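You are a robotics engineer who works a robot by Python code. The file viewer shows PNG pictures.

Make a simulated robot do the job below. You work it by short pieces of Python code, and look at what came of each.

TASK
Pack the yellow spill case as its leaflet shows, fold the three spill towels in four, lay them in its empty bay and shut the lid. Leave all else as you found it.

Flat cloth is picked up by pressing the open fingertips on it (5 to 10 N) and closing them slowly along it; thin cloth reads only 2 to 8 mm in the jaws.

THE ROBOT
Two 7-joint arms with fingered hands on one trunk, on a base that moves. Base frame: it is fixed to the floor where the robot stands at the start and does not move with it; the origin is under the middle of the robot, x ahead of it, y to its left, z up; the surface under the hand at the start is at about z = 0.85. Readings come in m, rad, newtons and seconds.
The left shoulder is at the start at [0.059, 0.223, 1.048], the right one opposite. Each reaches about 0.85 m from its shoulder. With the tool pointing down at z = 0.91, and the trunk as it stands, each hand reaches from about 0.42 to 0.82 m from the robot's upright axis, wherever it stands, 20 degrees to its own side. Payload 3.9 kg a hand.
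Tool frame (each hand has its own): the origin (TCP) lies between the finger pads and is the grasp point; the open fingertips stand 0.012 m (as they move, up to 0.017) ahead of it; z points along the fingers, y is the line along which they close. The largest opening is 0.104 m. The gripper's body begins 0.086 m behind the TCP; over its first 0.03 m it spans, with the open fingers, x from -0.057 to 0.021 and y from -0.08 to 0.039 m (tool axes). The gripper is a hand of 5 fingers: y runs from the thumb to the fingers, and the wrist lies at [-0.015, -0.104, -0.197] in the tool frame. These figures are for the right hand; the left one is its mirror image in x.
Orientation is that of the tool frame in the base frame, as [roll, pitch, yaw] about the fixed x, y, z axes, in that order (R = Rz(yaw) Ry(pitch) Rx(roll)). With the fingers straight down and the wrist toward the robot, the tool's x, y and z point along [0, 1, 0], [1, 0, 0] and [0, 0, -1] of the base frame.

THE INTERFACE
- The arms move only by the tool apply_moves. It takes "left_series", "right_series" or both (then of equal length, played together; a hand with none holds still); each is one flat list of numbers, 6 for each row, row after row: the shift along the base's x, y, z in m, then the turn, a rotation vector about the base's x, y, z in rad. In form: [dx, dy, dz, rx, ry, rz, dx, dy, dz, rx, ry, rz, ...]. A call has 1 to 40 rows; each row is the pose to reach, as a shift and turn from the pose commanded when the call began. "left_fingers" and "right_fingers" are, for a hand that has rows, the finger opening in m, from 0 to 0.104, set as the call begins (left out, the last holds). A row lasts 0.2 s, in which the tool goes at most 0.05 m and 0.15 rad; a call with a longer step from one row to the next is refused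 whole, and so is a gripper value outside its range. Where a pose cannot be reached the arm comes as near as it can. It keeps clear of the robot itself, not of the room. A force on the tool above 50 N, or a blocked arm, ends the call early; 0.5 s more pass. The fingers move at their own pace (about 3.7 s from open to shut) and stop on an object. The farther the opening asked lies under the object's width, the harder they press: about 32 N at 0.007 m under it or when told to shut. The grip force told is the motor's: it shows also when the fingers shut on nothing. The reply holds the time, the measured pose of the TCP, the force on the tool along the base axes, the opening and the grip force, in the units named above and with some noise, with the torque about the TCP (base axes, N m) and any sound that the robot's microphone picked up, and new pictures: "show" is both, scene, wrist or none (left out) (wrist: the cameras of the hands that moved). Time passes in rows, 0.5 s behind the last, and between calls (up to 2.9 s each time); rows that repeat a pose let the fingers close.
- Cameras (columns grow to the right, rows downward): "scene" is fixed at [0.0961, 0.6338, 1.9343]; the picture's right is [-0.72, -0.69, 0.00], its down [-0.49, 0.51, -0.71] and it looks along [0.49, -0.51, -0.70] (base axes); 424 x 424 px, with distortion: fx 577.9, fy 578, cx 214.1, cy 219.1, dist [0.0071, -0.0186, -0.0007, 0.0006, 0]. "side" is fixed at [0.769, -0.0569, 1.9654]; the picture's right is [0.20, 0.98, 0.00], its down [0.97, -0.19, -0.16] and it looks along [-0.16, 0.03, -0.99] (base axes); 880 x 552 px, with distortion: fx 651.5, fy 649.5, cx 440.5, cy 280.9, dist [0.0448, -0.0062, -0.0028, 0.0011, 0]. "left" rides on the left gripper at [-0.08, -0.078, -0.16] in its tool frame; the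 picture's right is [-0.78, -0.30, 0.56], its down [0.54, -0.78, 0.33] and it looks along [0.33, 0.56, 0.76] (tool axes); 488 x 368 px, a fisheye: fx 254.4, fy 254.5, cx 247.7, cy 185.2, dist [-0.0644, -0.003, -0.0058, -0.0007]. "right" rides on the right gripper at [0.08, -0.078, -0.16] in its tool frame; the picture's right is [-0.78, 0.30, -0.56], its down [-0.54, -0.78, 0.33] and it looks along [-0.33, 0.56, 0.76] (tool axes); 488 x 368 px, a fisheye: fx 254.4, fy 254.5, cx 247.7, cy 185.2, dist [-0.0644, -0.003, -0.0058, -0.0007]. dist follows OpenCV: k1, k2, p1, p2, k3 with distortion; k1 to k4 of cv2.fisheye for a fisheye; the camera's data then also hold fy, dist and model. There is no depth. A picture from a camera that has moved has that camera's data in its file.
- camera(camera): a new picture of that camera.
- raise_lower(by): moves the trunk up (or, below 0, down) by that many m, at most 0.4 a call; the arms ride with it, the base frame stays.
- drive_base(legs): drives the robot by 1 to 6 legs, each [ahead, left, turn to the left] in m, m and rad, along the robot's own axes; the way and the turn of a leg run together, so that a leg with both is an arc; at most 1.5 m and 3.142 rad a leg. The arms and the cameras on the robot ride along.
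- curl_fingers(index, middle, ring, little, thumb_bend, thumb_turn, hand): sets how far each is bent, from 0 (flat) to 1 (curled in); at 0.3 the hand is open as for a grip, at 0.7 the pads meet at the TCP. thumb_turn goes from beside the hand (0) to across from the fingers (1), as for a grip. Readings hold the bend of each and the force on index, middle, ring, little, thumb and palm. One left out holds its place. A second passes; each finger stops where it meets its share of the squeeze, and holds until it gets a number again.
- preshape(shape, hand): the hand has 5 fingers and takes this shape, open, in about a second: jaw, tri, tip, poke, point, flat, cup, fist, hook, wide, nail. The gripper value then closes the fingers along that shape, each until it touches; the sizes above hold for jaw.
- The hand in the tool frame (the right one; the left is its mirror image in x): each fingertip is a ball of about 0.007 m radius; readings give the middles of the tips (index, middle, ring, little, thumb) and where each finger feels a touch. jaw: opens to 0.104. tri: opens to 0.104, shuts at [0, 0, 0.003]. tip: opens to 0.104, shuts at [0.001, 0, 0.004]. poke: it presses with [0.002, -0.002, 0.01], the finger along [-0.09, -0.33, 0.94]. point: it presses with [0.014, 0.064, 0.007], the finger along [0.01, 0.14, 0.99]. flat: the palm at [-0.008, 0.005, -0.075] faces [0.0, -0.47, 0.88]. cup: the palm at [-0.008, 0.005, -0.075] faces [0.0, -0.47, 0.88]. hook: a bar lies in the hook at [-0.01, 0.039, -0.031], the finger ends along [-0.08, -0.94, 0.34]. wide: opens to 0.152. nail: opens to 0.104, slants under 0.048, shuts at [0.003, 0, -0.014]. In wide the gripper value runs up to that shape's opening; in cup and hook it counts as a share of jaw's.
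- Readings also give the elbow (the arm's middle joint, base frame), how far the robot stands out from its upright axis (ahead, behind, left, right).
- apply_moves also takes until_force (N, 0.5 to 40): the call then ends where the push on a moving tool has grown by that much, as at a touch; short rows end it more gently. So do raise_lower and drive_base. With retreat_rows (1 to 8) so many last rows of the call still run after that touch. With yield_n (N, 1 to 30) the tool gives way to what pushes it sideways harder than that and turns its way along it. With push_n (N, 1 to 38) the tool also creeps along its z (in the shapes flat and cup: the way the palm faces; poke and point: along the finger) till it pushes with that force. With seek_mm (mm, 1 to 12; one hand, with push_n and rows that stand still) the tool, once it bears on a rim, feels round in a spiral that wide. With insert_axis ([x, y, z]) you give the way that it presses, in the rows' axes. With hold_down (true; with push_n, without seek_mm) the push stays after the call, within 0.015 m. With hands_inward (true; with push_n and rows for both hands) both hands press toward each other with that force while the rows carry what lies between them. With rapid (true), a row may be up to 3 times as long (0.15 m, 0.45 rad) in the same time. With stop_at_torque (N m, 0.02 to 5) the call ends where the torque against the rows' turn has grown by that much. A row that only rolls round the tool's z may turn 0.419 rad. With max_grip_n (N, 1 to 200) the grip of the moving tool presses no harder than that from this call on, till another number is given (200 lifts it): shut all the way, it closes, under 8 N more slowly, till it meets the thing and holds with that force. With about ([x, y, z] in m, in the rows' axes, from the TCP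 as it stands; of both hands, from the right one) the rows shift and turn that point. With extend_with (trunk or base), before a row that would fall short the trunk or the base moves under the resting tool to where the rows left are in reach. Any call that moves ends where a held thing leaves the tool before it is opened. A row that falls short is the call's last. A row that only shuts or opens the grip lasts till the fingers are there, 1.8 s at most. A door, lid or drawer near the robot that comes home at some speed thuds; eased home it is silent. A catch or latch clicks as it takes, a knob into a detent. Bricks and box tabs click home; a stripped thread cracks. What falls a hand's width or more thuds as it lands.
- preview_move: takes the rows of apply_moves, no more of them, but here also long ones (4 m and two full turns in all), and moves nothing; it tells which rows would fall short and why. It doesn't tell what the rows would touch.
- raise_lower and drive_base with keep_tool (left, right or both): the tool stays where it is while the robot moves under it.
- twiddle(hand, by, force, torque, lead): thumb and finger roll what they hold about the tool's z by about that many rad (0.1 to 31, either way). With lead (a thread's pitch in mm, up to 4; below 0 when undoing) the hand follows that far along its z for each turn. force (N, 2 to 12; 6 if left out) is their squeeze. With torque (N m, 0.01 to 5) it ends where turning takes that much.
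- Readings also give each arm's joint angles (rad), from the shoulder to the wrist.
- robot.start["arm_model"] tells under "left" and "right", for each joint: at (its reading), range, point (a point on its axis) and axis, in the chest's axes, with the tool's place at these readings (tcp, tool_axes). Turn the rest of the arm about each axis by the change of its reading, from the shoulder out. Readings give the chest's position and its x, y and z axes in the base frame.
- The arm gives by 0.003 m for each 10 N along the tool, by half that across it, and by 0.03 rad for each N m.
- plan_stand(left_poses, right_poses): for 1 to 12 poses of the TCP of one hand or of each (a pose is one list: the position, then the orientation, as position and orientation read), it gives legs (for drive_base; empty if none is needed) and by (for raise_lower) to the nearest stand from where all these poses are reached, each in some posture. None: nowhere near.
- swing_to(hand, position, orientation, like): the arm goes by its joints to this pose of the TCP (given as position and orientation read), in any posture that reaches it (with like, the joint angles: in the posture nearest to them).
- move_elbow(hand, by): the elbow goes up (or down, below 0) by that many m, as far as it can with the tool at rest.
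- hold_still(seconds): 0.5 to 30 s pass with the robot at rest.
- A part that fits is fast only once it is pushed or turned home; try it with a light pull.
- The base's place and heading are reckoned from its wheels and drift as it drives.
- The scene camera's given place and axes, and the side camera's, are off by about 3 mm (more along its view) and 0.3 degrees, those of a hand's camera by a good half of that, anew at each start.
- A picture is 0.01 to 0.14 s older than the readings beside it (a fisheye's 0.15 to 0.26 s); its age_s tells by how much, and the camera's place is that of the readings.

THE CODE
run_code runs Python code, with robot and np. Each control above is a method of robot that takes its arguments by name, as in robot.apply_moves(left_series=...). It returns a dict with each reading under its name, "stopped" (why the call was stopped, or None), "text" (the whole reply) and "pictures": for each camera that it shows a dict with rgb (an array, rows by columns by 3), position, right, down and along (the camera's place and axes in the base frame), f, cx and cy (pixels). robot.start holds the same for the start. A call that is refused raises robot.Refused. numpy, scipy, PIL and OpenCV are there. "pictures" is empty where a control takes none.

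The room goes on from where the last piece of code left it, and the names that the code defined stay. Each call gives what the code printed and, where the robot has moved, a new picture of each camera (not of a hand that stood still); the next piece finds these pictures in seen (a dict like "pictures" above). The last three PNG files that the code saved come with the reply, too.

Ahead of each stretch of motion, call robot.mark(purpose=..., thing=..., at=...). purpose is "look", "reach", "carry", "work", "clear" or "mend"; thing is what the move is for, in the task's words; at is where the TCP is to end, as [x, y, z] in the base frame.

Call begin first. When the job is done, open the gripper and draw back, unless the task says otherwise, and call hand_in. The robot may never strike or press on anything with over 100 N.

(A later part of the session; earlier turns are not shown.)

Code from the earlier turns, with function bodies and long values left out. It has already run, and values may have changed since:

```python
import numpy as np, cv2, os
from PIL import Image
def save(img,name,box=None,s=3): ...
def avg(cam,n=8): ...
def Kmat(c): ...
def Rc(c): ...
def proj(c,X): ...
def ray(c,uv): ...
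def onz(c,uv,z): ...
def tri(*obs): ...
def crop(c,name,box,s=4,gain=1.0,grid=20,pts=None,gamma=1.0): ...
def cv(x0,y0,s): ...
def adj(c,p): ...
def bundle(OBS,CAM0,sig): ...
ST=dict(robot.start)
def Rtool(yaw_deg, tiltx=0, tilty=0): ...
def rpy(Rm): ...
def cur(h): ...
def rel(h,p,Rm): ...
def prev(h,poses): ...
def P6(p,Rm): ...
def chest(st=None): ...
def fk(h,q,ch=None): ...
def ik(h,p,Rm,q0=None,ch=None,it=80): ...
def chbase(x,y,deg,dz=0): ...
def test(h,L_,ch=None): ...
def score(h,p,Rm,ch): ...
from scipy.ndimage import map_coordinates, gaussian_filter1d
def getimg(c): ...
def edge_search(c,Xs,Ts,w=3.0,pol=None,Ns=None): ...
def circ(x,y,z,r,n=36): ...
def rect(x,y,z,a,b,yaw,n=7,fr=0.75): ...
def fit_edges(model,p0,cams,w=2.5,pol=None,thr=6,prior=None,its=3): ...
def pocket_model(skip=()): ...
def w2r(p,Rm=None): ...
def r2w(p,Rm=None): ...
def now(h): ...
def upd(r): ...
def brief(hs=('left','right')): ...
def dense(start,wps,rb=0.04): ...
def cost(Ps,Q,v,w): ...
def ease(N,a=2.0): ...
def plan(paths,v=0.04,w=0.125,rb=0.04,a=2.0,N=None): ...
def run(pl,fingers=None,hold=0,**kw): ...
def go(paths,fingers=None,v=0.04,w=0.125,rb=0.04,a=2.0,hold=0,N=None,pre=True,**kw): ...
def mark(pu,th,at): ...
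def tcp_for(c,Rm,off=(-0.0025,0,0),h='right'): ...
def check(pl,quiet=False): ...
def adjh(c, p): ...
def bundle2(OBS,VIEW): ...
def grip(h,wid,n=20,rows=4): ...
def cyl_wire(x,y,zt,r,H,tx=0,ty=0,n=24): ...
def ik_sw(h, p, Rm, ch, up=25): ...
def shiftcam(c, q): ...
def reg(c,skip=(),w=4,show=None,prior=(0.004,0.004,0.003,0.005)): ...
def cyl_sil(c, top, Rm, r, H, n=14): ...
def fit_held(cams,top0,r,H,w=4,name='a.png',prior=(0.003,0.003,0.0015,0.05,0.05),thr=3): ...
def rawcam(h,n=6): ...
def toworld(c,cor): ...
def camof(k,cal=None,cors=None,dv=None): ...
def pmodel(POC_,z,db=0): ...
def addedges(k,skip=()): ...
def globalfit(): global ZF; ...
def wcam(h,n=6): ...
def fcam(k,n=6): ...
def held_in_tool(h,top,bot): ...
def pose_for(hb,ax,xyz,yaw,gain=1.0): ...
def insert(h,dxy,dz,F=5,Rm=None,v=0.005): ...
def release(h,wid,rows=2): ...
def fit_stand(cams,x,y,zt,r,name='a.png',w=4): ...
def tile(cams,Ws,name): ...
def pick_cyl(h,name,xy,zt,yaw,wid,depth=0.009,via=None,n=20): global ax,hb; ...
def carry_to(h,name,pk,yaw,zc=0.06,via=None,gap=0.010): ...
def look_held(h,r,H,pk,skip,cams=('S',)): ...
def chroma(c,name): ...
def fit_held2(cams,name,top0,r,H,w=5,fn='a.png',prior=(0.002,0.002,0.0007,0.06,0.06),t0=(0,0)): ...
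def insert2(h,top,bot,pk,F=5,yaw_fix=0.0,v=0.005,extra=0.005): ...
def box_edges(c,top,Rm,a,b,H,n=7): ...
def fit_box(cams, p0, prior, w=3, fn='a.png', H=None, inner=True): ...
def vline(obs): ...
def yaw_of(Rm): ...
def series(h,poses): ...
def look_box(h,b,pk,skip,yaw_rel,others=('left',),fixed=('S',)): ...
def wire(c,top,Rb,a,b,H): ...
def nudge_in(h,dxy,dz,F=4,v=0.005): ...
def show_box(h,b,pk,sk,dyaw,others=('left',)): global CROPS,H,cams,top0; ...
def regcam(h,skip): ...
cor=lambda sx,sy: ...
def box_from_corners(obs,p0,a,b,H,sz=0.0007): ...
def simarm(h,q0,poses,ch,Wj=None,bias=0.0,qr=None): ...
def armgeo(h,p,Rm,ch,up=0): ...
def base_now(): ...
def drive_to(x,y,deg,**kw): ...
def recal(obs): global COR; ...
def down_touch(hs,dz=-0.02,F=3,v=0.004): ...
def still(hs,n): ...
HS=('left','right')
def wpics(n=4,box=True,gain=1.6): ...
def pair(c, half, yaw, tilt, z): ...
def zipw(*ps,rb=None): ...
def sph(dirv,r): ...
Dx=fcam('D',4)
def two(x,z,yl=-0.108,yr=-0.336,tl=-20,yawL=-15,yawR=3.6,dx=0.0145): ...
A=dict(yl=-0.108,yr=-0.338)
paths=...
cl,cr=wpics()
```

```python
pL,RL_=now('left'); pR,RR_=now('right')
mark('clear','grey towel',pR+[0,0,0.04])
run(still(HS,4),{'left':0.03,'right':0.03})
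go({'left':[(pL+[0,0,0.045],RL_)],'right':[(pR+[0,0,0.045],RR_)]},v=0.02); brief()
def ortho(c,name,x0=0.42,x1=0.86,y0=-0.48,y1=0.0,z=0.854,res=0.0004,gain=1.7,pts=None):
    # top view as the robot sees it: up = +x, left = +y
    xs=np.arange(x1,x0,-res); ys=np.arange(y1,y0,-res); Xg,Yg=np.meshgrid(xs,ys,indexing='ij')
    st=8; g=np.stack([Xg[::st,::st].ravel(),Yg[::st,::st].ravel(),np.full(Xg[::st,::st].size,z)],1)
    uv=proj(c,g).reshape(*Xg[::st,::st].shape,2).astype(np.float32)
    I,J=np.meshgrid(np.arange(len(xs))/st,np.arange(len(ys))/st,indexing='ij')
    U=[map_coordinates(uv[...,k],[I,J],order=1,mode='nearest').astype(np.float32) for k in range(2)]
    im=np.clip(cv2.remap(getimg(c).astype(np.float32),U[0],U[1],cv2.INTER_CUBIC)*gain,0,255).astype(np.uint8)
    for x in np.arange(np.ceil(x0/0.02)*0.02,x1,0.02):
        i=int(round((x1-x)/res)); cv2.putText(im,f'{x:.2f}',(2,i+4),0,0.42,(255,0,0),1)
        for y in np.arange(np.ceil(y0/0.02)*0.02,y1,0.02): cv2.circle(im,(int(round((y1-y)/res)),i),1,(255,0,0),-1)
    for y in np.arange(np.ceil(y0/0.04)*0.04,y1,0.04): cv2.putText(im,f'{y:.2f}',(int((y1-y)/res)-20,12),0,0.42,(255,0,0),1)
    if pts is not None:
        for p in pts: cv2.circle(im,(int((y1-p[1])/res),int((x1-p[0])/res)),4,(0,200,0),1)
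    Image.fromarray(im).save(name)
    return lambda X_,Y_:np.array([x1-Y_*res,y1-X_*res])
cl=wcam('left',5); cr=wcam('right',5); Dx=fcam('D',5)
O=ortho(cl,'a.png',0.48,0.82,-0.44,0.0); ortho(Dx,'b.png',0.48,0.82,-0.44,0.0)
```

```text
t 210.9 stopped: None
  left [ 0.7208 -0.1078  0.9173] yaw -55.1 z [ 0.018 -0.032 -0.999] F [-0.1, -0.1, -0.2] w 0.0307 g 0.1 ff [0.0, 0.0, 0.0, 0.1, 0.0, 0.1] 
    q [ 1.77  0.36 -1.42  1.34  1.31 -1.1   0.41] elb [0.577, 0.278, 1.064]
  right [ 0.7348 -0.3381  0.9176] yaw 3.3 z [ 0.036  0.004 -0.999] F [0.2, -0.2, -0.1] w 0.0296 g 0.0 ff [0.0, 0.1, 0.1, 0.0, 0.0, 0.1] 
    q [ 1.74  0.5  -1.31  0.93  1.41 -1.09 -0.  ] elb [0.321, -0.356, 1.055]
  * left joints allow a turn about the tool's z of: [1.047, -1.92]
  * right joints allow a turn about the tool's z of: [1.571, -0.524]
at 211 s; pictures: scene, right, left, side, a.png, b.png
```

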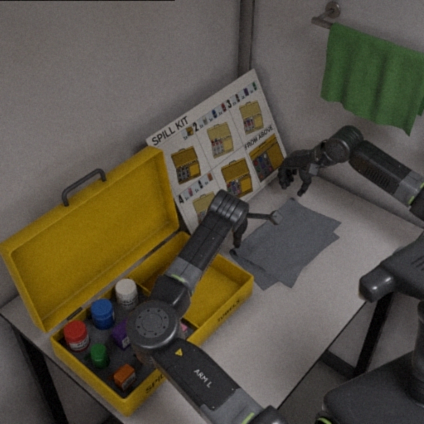

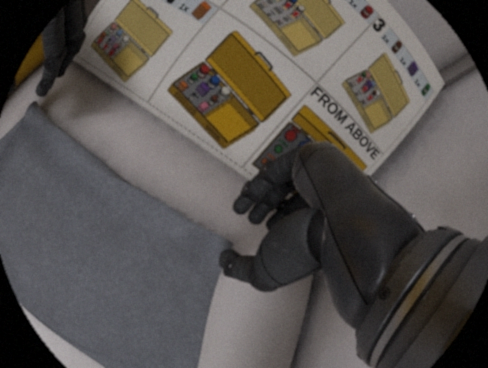

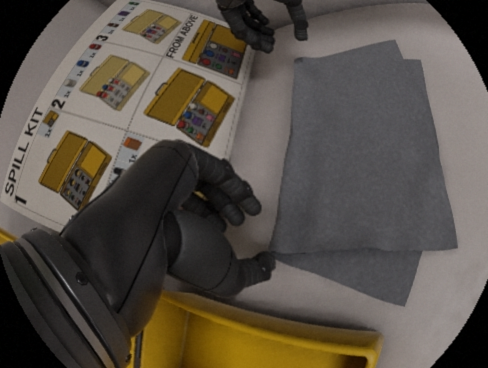

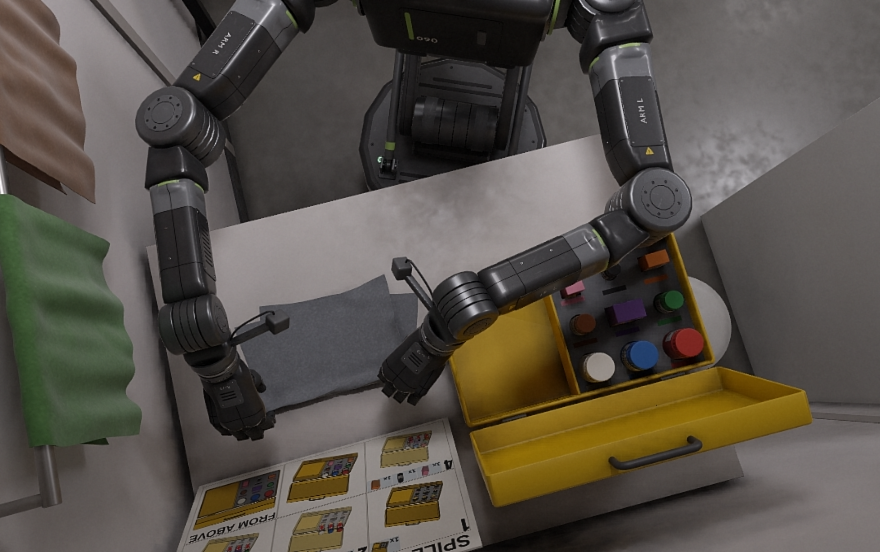

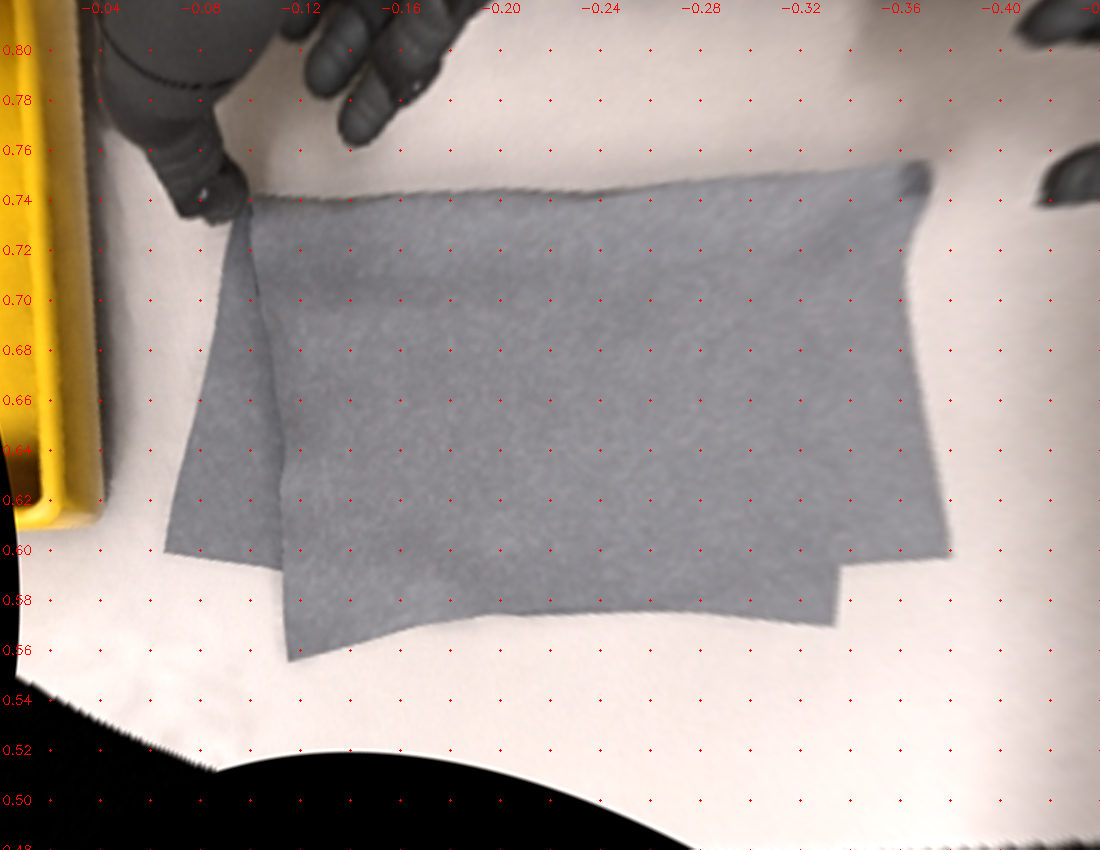

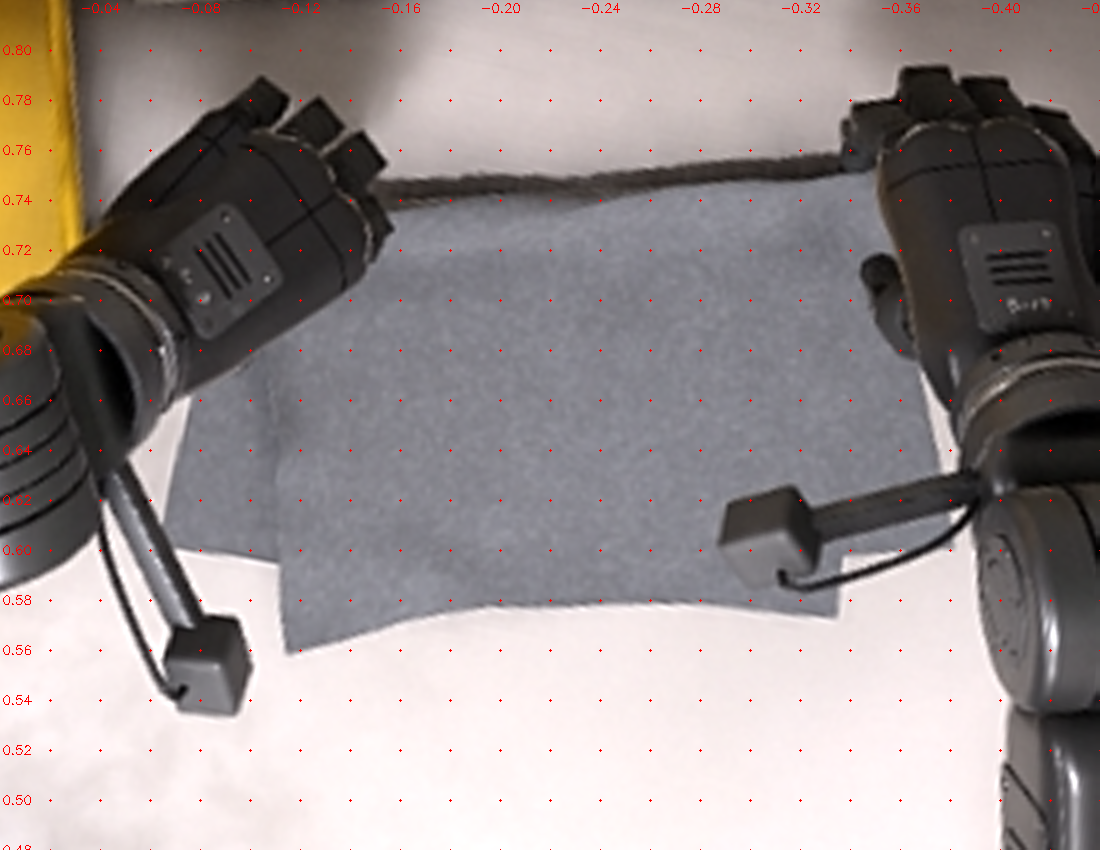

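```python
gL=np.array([0.562,-0.127,0.876]); gR=np.array([0.603,-0.364,0.876]); RL_=Rtool(-15,-2); RR_=Rtool(0,-2)
mark('mend','grey towel',gR-[0,0,0.013])
go({'left':[(gL+[0.03,0,0.04],RL_,0.03),(gL,RL_)],'right':[(gR+[0.03,0,0.04],RR_,0.03),(gR,RR_)]},{'left':0.026,'right':0.026},v=0.03)
def pinch(hs,wrows=7,shift=0.0,F=7,n=14,touch=True):
    if touch: down_touch(hs,-0.02,3)
    run(still(hs,4),push_n=F)
    pl={}
    for h in hs:
        p,Rm=now(h); d=Rm[:,1].copy(); d[2]=0
        pl[h]=[(p+d*shift*min(1,(i+1)/4),Rm) for i in range(wrows)]
    run(pl,{h:0.0 for h in hs},push_n=F,max_grip_n=n); brief(hs)
    for h in hs: print(np.array(ST[h+'_fingertips'])[[0,1,4]].ravel())
def near(name='a.png',hs=HS,n=3):
    t=[]
    for h in hs:
        c=wcam(h,n); t.append(c['f32'][140:340,160:360] if h=='left' else c['f32'][140:340,130:330])
    im=np.concatenate(t,1); crop(im,name,(0,0,im.shape[1],200),3.5,1.9,0)
near('b.png')
pinch(HS,shift=0.008)
near()
```

```text
t 214.8 stopped: stopped in row 5 (right hand): the force on the tool changed by as much as was asked; the commanded pose now lies on the row's line, as far along as the tool got
  left [ 0.5613 -0.127   0.8623] yaw -14.9 z [ 0.031 -0.006 -0.999] F [-0.7, -0.1, 1.1] w 0.0278 g 0.1 ff [0.1, 0.0, 0.1, 0.1, 1.0, 0.1] 
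    q [ 1.78  0.12 -1.59  1.76  0.94 -1.65  1.71] elb [0.563, 0.2, 1.065]
  right [ 0.6029 -0.3644  0.8626] yaw 0.1 z [ 0.034  0.003 -0.999] F [0.2, -0.1, 1.4] w 0.0261 g 0.1 ff [0.0, 0.0, 0.1, 0.0, 1.5, 0.1] 
    q [ 1.59  0.96 -1.33  1.58  1.31 -1.03  0.28] elb [0.192, -0.433, 1.025]
  * left joints allow a turn about the tool's z of: [3.316, -1.745]
  * right joints allow a turn about the tool's z of: [2.793, -1.571]
  * stopped in row 5 (right hand): the force on the tool changed by as much as was asked; the commanded pose now lies on the row's line, as far along as the tool got
t 218.1 stopped: None
  left [ 0.5686 -0.1291  0.8632] yaw -14.9 z [ 0.029 -0.008 -1.   ] F [-2.4, 0.2, 7.5] w 0.0 g 14.2 ff [0.0, 0.1, 0.0, 0.0, 9.3, 0.1] 
    q [ 1.78  0.12 -1.59  1.73  0.94 -1.64  1.69] elb [0.563, 0.2, 1.064]
  right [ 0.611  -0.3635  0.8621] yaw 0.1 z [ 0.037  0.003 -0.999] F [-0.6, 0.5, 5.1] w 0.0 g 13.7 ff [0.1, 0.0, 0.0, 0.0, 0.1, 0.0] 
    q [ 1.59  0.93 -1.33  1.54  1.31 -1.02  0.27] elb [0.2, -0.43, 1.023]
  * left joints allow a turn about the tool's z of: [3.142, -1.745]
  * right joints allow a turn about the tool's z of: [2.618, -1.571]
[-0.0055  0.0017  0.0033  0.0103 -0.0002  0.0046 -0.0001 -0.006   0.0053]
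[ 0.0041  0.0045  0.0043 -0.0113 -0.0015  0.0026 -0.0003 -0.0033  0.0037]
at 218 s; pictures: scene, right, left, side, b.png, a.png
```

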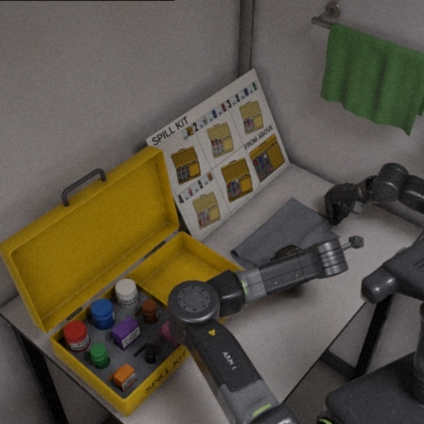

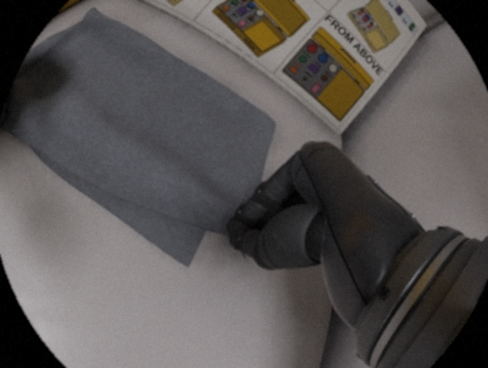

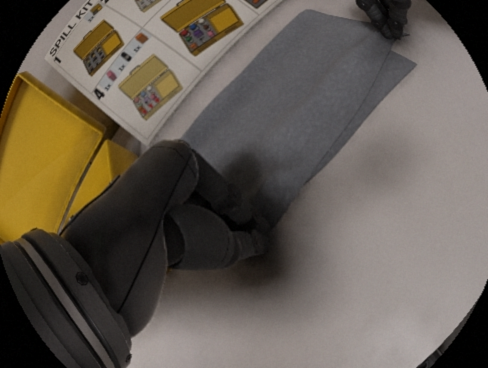

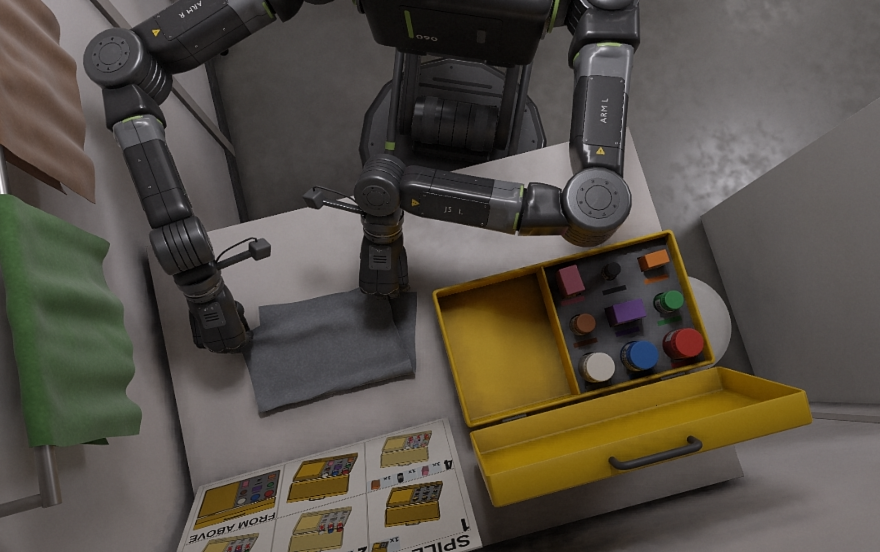

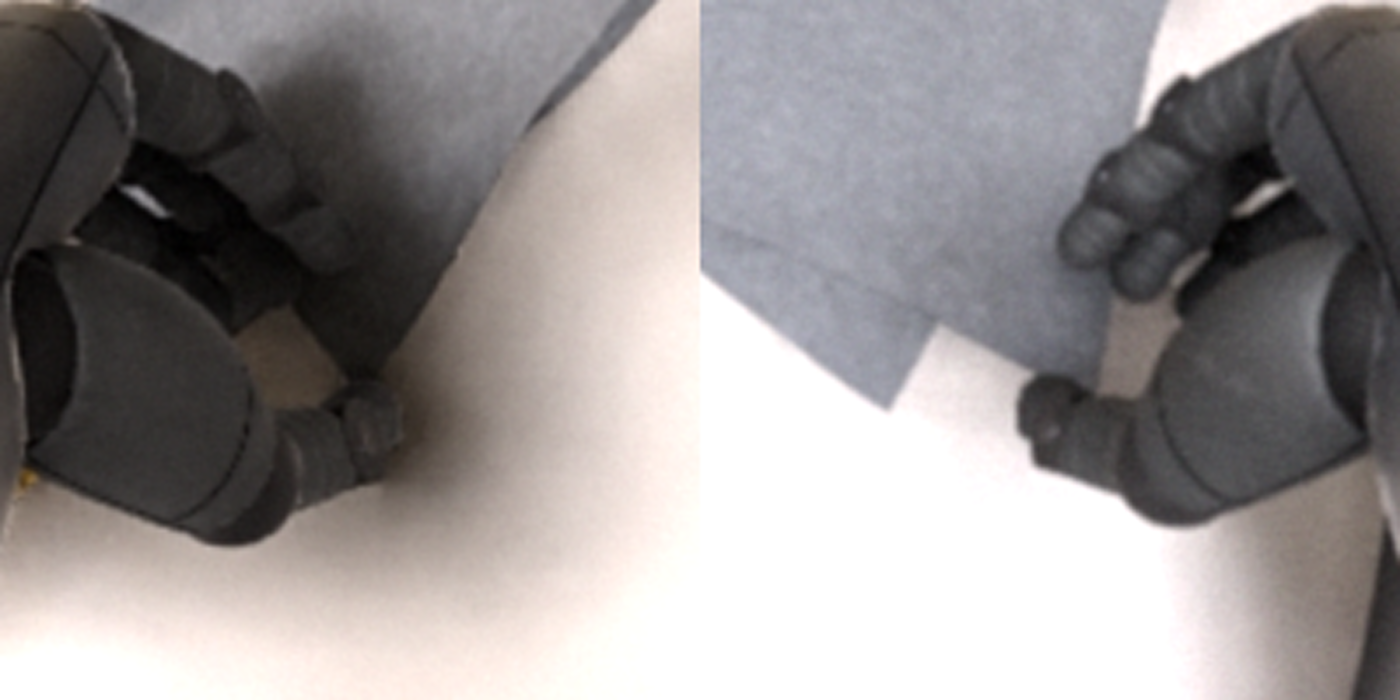

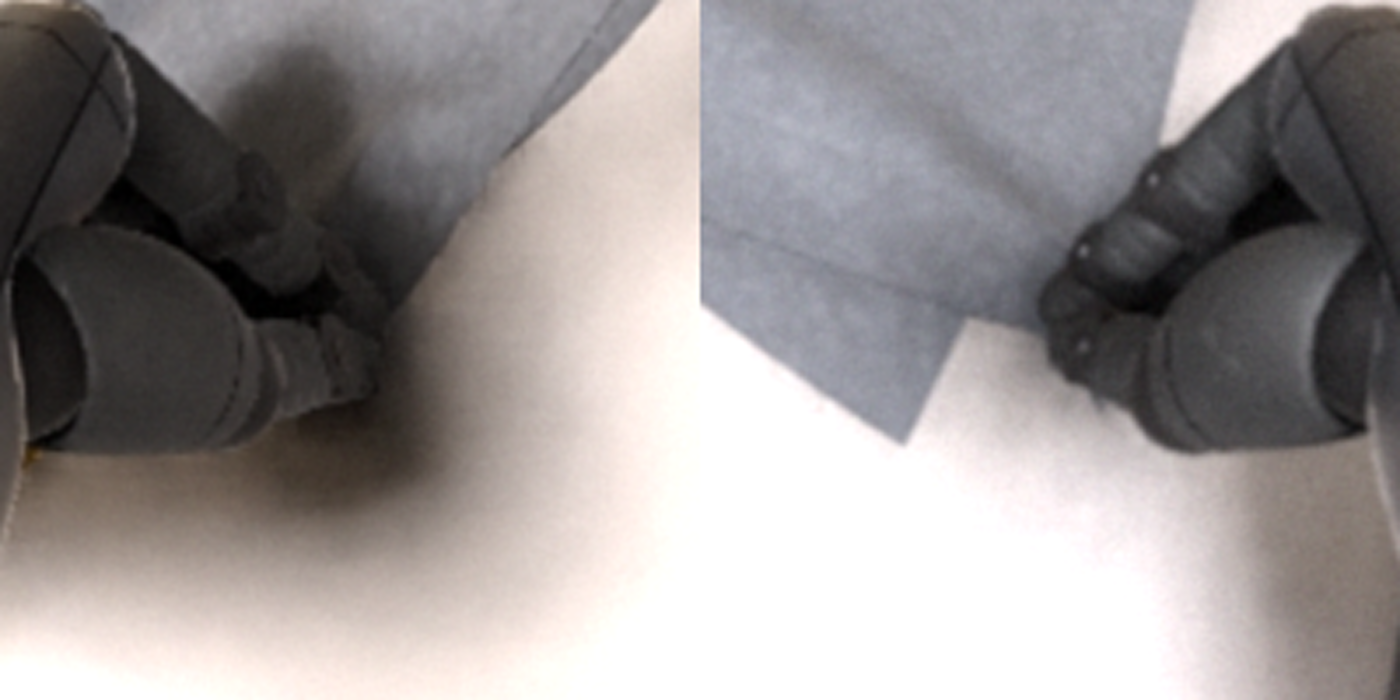

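```python
CL=np.array([0.762,-0.108,0.862]); CR=np.array([0.738,-0.341,0.862])
dirn=np.array([-0.994,0.11,0])
def arcp(ang,r,yl,yr,tl=-2,dL=0,dR=0):
    a=np.radians(ang); v=r*(np.cos(a)*dirn+np.sin(a)*np.array([0,0,1]))
    return {'left':(CL+v+dL,Rtool(yl,tl)),'right':(CR+v+dR,Rtool(yr,tl))}
paths=zipw(arcp(25,0.158,-22,0,-4,np.array([-0.02,-0.03,0]),np.array([0.02,-0.028,0])),arcp(58,0.158,-35,-2,-10,np.array([-0.005,-0.012,0]),np.array([0.005,-0.012,0])),arcp(90,0.16,-45,-5,-14),rb=0.05)
pl=plan(paths,v=0.018); print([round(np.linalg.norm(a[0]-b[0]),3) for a,b in zip(pl['left'],pl['right'])])
go(paths,v=0.018); brief()
cl=wcam('left',4); cr=wcam('right',4); Dx=fcam('D',4); Sx=fcam('S',4)
O=ortho(cl,'a.png',0.48,0.82,-0.44,0.0,res=0.0005); ortho(Sx,'b.png',0.48,0.82,-0.44,0.0,res=0.0005)
```

```text
[np.float64(0.238), np.float64(0.236), np.float64(0.235), np.float64(0.234), np.float64(0.233), np.float64(0.232), np.float64(0.232), np.float64(0.232), np.float64(0.232), np.float64(0.233), np.float64(0.233), np.float64(0.233), np.float64(0.234), np.float64(0.234), np.float64(0.234), np.float64(0.234), np.float64(0.234)]
t 222.2 stopped: None
  left [ 0.7632 -0.108   1.018 ] yaw -44.7 z [ 0.171 -0.172 -0.97 ] F [-0.2, -0.1, -0.2] w 0.0 g 3.2 ff [0.0, 0.1, 0.0, 0.0, 0.0, 0.0] 
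    q [ 1.89  0.38 -1.38  1.31  1.18 -1.08  0.59] elb [0.573, 0.284, 1.103]
  right [ 0.738  -0.3417  1.0191] yaw -4.8 z [ 0.231 -0.021 -0.973] F [0.2, -0.2, -0.3] w 0.0 g 2.9 ff [0.1, 0.0, 0.1, 0.0, 0.0, 0.0] 
    q [ 1.83  0.57 -1.25  1.1   1.25 -1.08  0.27] elb [0.302, -0.372, 1.084]
  * left joints allow a turn about the tool's z of: [1.222, -1.745]
  * right joints allow a turn about the tool's z of: [1.571, -0.698]
at 229 s; pictures: scene, right, left, side, a.png, b.png
```

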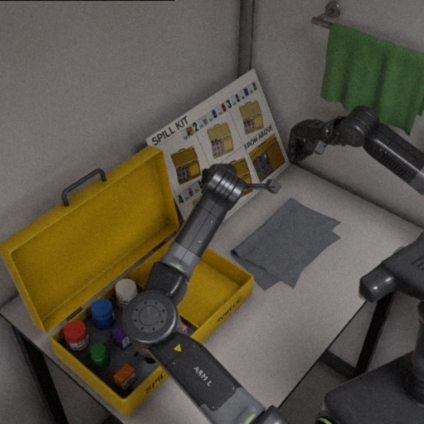

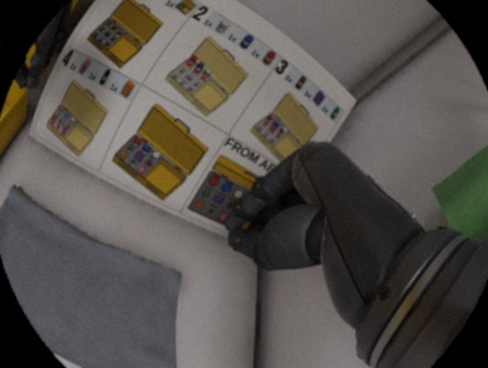

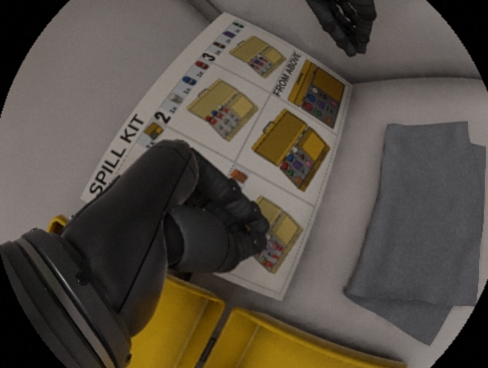

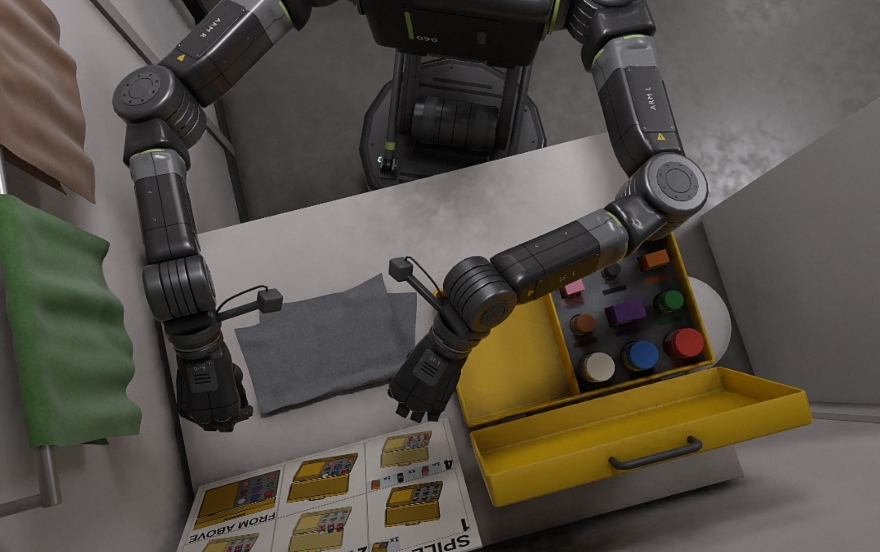

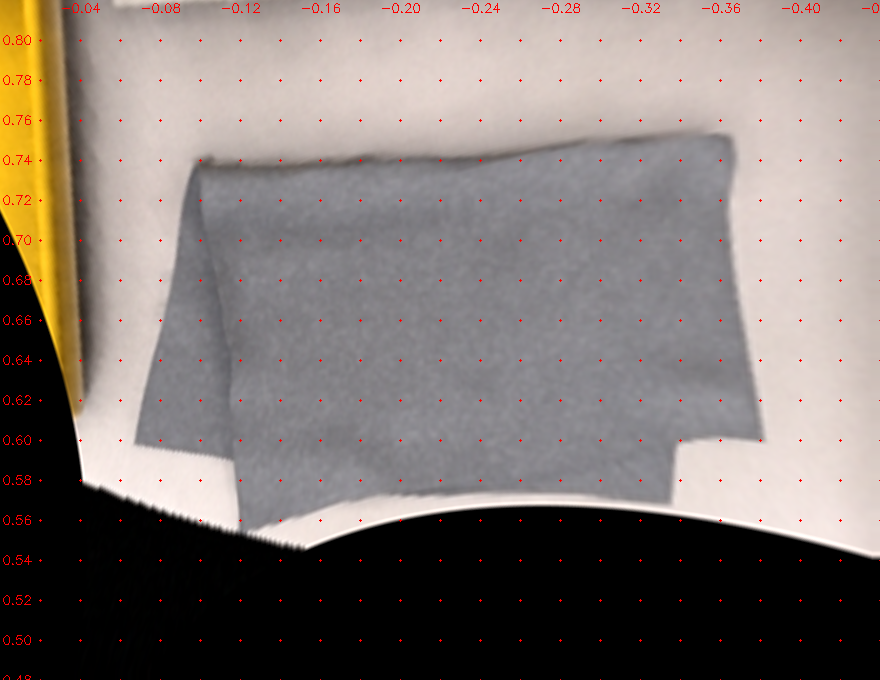

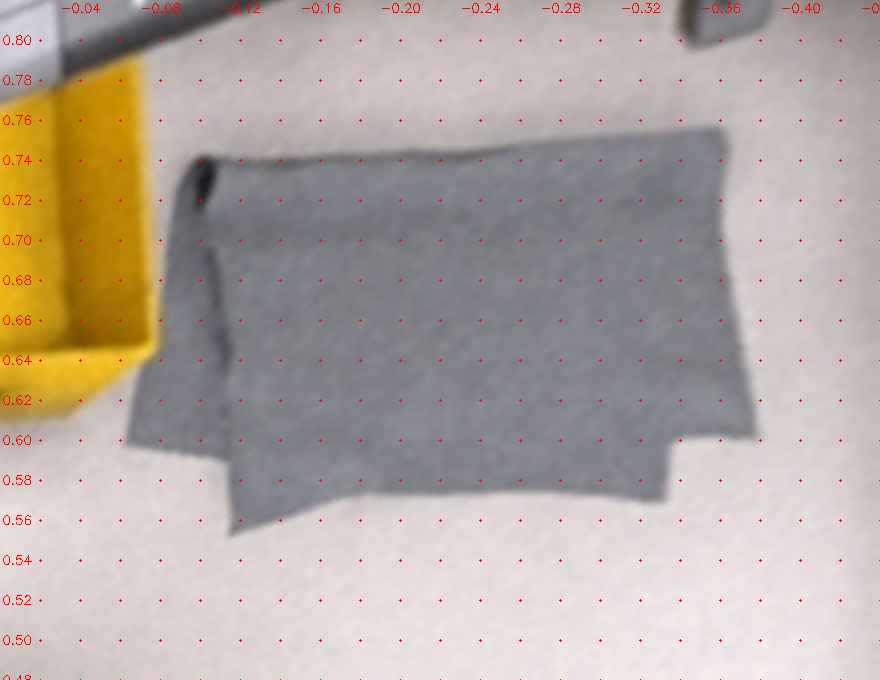

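```python
import inspect
cD=fcam('D',6); cS=fcam('S',6)
ortho(cD,'a.png',0.40,0.90,-0.52,0.2,res=0.0006)
ortho(cS,'b.png',0.40,0.90,-0.52,0.2,res=0.0006)
crop(np.concatenate([getimg(cS)[:424,:424], getimg(cD)[64:488,:880]],1),'c.png',(0,0,1304,424),1.3,1.3,0)
brief()
```

```text
t 222.2 stopped: None
  left [ 0.7632 -0.108   1.018 ] yaw -44.7 z [ 0.171 -0.172 -0.97 ] F [-0.2, -0.1, -0.2] w 0.0 g 3.2 ff [0.0, 0.1, 0.0, 0.0, 0.0, 0.0] 
    q [ 1.89  0.38 -1.38  1.31  1.18 -1.08  0.59] elb [0.573, 0.284, 1.103]
  right [ 0.738  -0.3417  1.0191] yaw -4.8 z [ 0.231 -0.021 -0.973] F [0.2, -0.2, -0.3] w 0.0 g 2.9 ff [0.1, 0.0, 0.1, 0.0, 0.0, 0.0] 
    q [ 1.83  0.57 -1.25  1.1   1.25 -1.08  0.27] elb [0.302, -0.372, 1.084]
  * left joints allow a turn about the tool's z of: [1.222, -1.745]
  * right joints allow a turn about the tool's z of: [1.571, -0.698]
at 236 s; pictures: a.png, b.png, c.png
```

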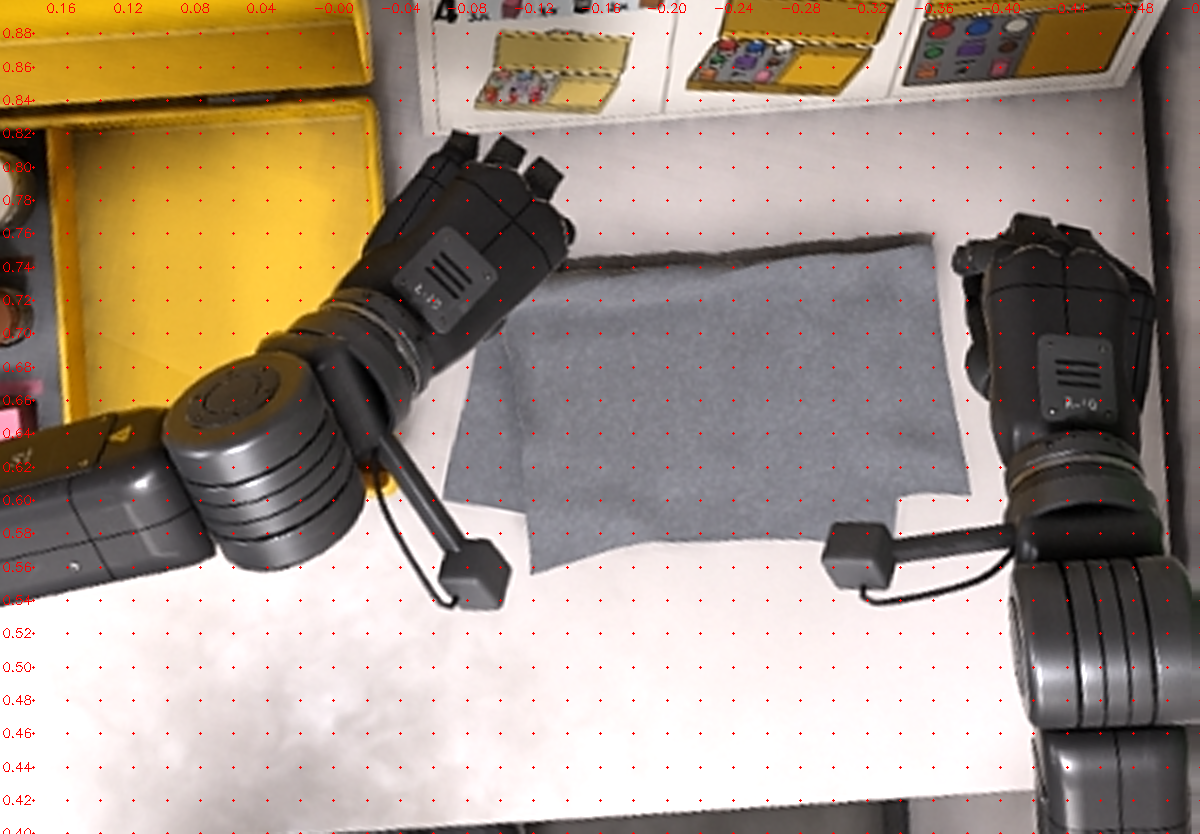

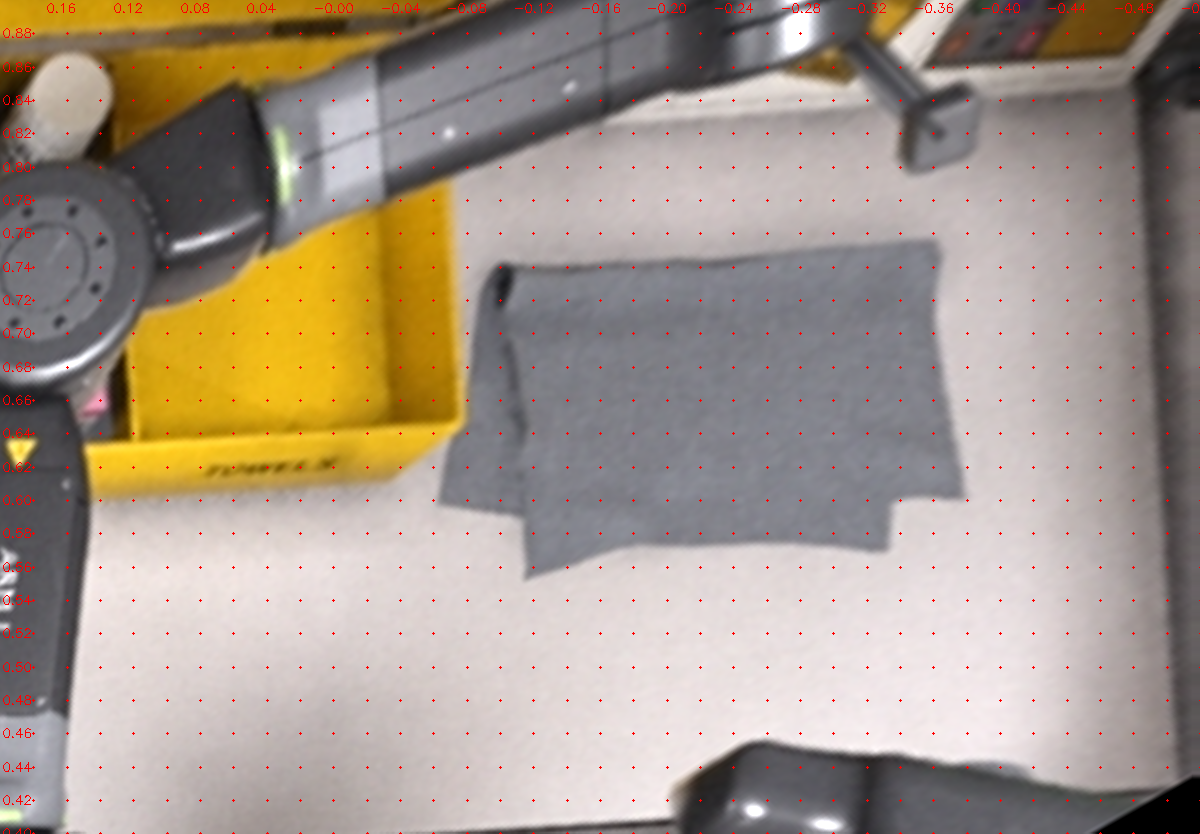

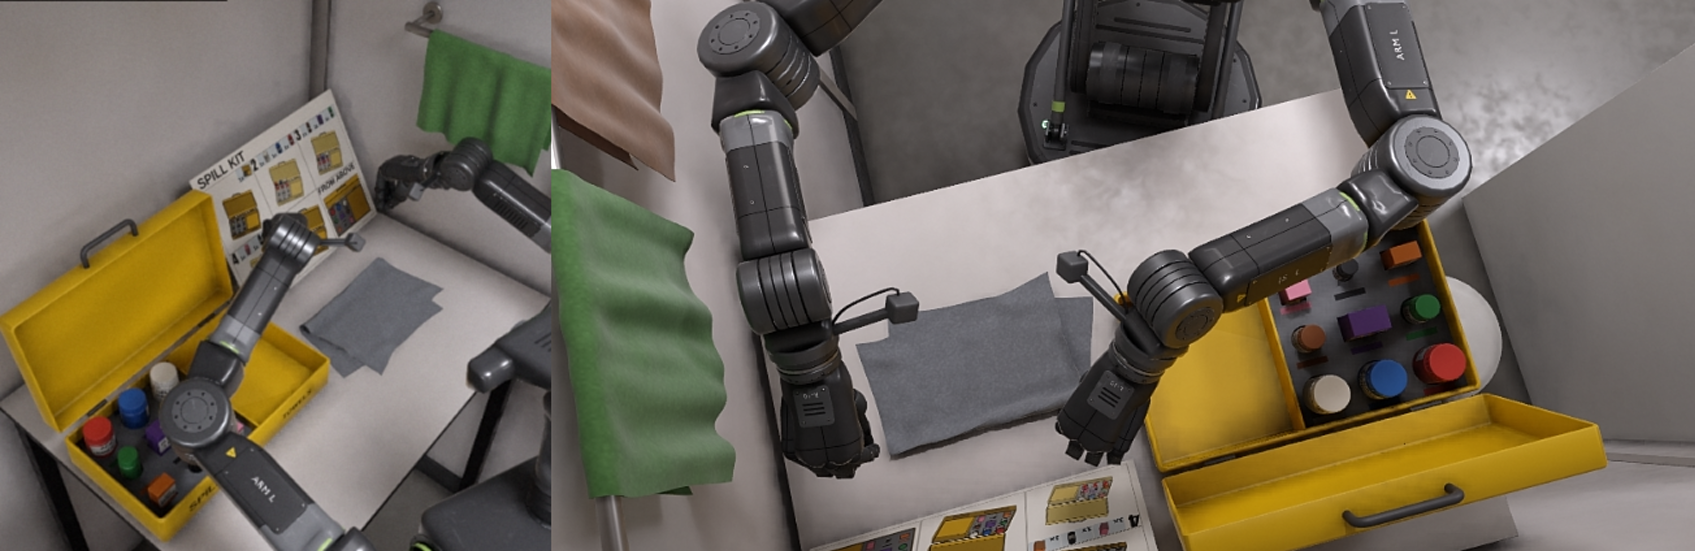

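```python
PL=np.array([0.579,-0.147,0.888]); PR=np.array([0.634,-0.3635,0.888])
mark('mend','grey spill towel',PL)
W={'left':[(PL+[0.01,0,0.04],Rtool(-68,-3)),(PL,Rtool(-70,-2))],'right':[(PR+[0.01,0,0.04],Rtool(4,-3)),(PR,Rtool(5,-2))]}
pl=plan(W); print(check(pl))
r=run(pl,{'left':0.038,'right':0.038}); brief()
cl=wcam('left',4); cr=wcam('right',4)
def tips(h):
    return np.array(ST[h+'_fingertips'])
print(tips('left'),tips('right'))
ortho(cl,'a.png',0.50,0.72,-0.26,-0.02,res=0.0003)
ortho(cr,'b.png',0.52,0.76,-0.44,-0.20,res=0.0003)
```

```text
preview 8 rows: ['every row is in reach']
True
t 239.0 stopped: None
  left [ 0.5789 -0.147   0.8878] yaw -70.2 z [ 0.015 -0.036 -0.999] F [0.2, -0.3, 0.0] w 0.0365 g 0.0 ff [0.1, 0.0, 0.1, 0.0, 0.1, 0.1] 
    q [ 1.74  0.32 -1.48  1.68  1.24 -1.06  0.56] elb [0.576, 0.264, 1.055]
  right [ 0.6337 -0.3632  0.8876] yaw 4.8 z [ 0.042  0.002 -0.999] F [0.1, -0.1, -0.3] w 0.0386 g 0.1 ff [0.0, 0.0, 0.0, 0.0, 0.0, 0.0] 
    q [ 1.61  0.86 -1.27  1.43  1.38 -1.07  0.11] elb [0.222, -0.421, 1.028]
  * left joints allow a turn about the tool's z of: [1.92, -2.443]
  * right joints allow a turn about the tool's z of: [2.443, -1.222]
[[-0.0055  0.0258  0.0033]
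 [ 0.0111  0.0263  0.0034]
 [ 0.0281  0.0266  0.    ]
 [ 0.0427  0.0294 -0.0121]
 [-0.0003 -0.0266  0.0029]] [[ 0.0051  0.0256  0.0044]
 [-0.0114  0.0261  0.004 ]
 [-0.0278  0.027  -0.0001]
 [-0.0432  0.0286 -0.0117]
 [-0.0002 -0.0269  0.0026]]
at 239 s; pictures: scene, right, left, side, a.png, b.png
```

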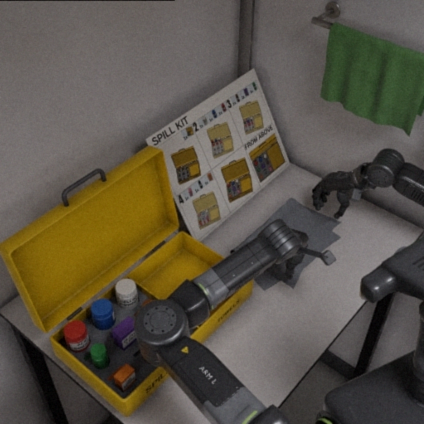

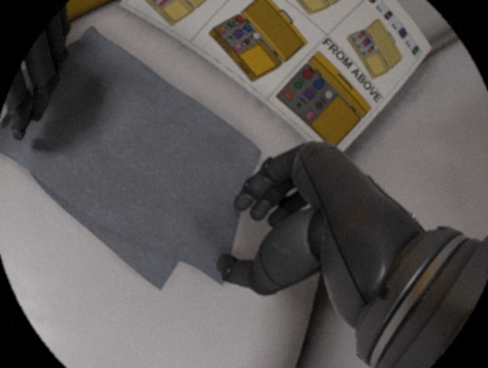

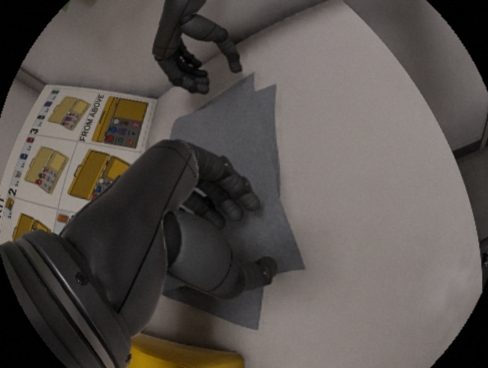

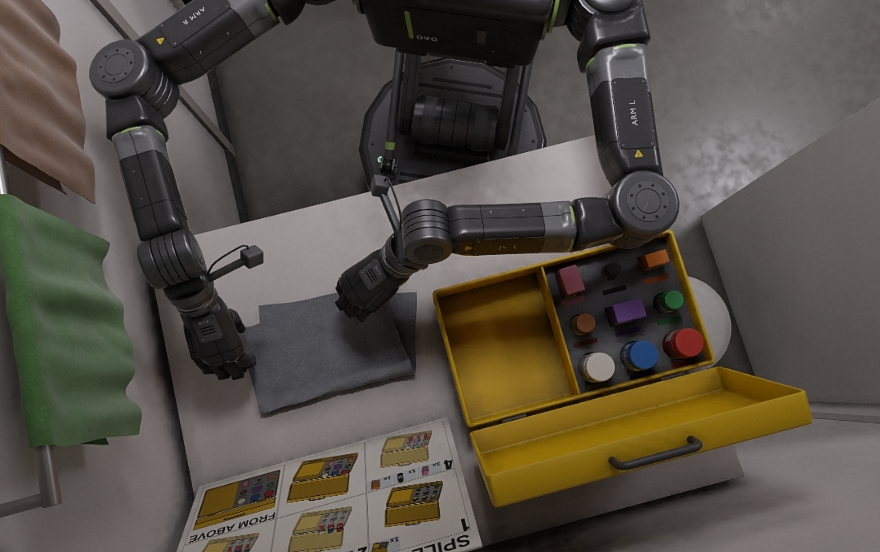

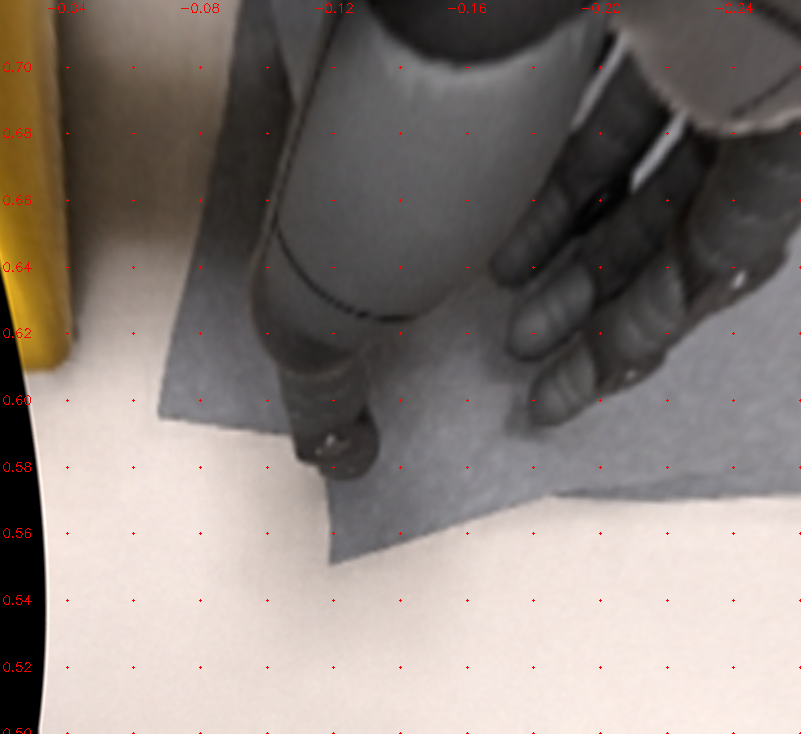

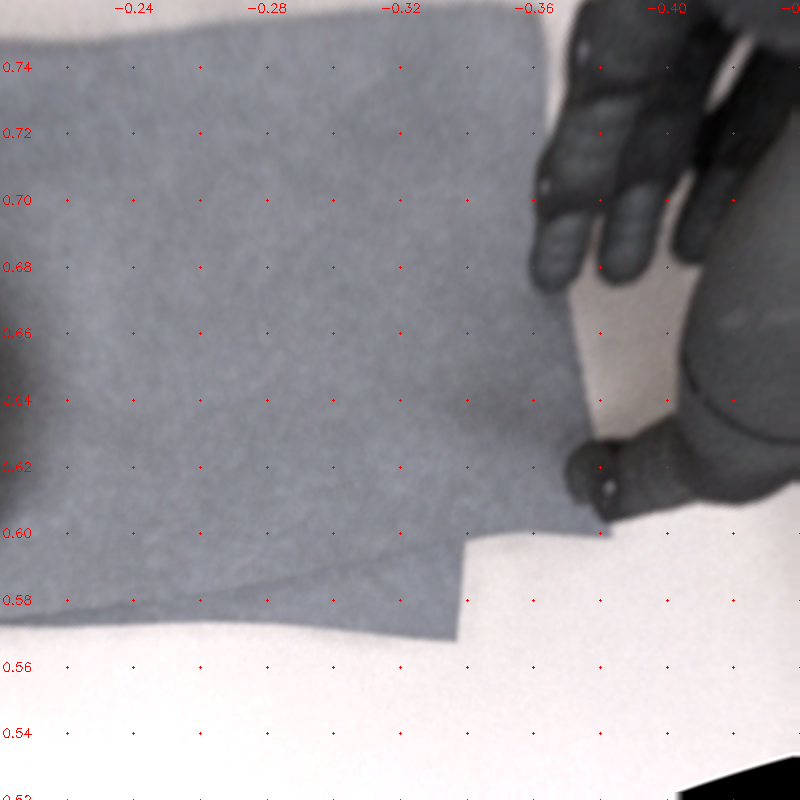

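```python
mark('mend','grey spill towel',[0.573,-0.146,0.863])
go({'left':[(np.array([0.573,-0.146,0.874]),Rtool(-70,-2))],'right':[(np.array([0.632,-0.360,0.880]),Rtool(5,-2))]},v=0.012,pre=False)
pinch(['left'],wrows=8,F=7,n=14)
cl=wcam('left',4); cr=wcam('right',4)
ortho(cl,'a.png',0.50,0.72,-0.26,-0.02,res=0.0003)
ortho(cr,'b.png',0.52,0.76,-0.44,-0.10,res=0.0003)
```

```text
t 241.7 stopped: stopped in row 5 (left hand): the force on the tool changed by as much as was asked; the commanded pose now lies on the row's line, as far along as the tool got
  left [ 0.5732 -0.1461  0.8629] yaw -70.2 z [ 0.014 -0.034 -0.999] F [-0.1, 0.0, 0.9] w 0.0371 g 0.1 ff [0.0, 0.1, 0.1, 0.0, 0.5, 0.0] 
    q [ 1.7   0.32 -1.5   1.7   1.18 -1.04  0.59] elb [0.576, 0.265, 1.04]
  * left joints allow a turn about the tool's z of: [2.094, -2.443]
  * stopped in row 5 (left hand): the force on the tool changed by as much as was asked; the commanded pose now lies on the row's line, as far along as the tool got
t 246.3 stopped: None
  left [ 0.5735 -0.1464  0.8631] yaw -70.2 z [ 0.015 -0.033 -0.999] F [0.3, 1.0, 7.3] w 0.0 g 13.8 ff [0.0, 0.0, 0.0, 0.1, 0.1, 0.0] 
    q [ 1.7   0.32 -1.5   1.7   1.18 -1.04  0.59] elb [0.576, 0.264, 1.04]
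  * left joints allow a turn about the tool's z of: [2.094, -2.443]
[-0.0091  0.0019  0.0037  0.0103  0.0028  0.0036 -0.0018 -0.0098  0.0042]
at 246 s; pictures: scene, right, left, side, a.png, b.png
```

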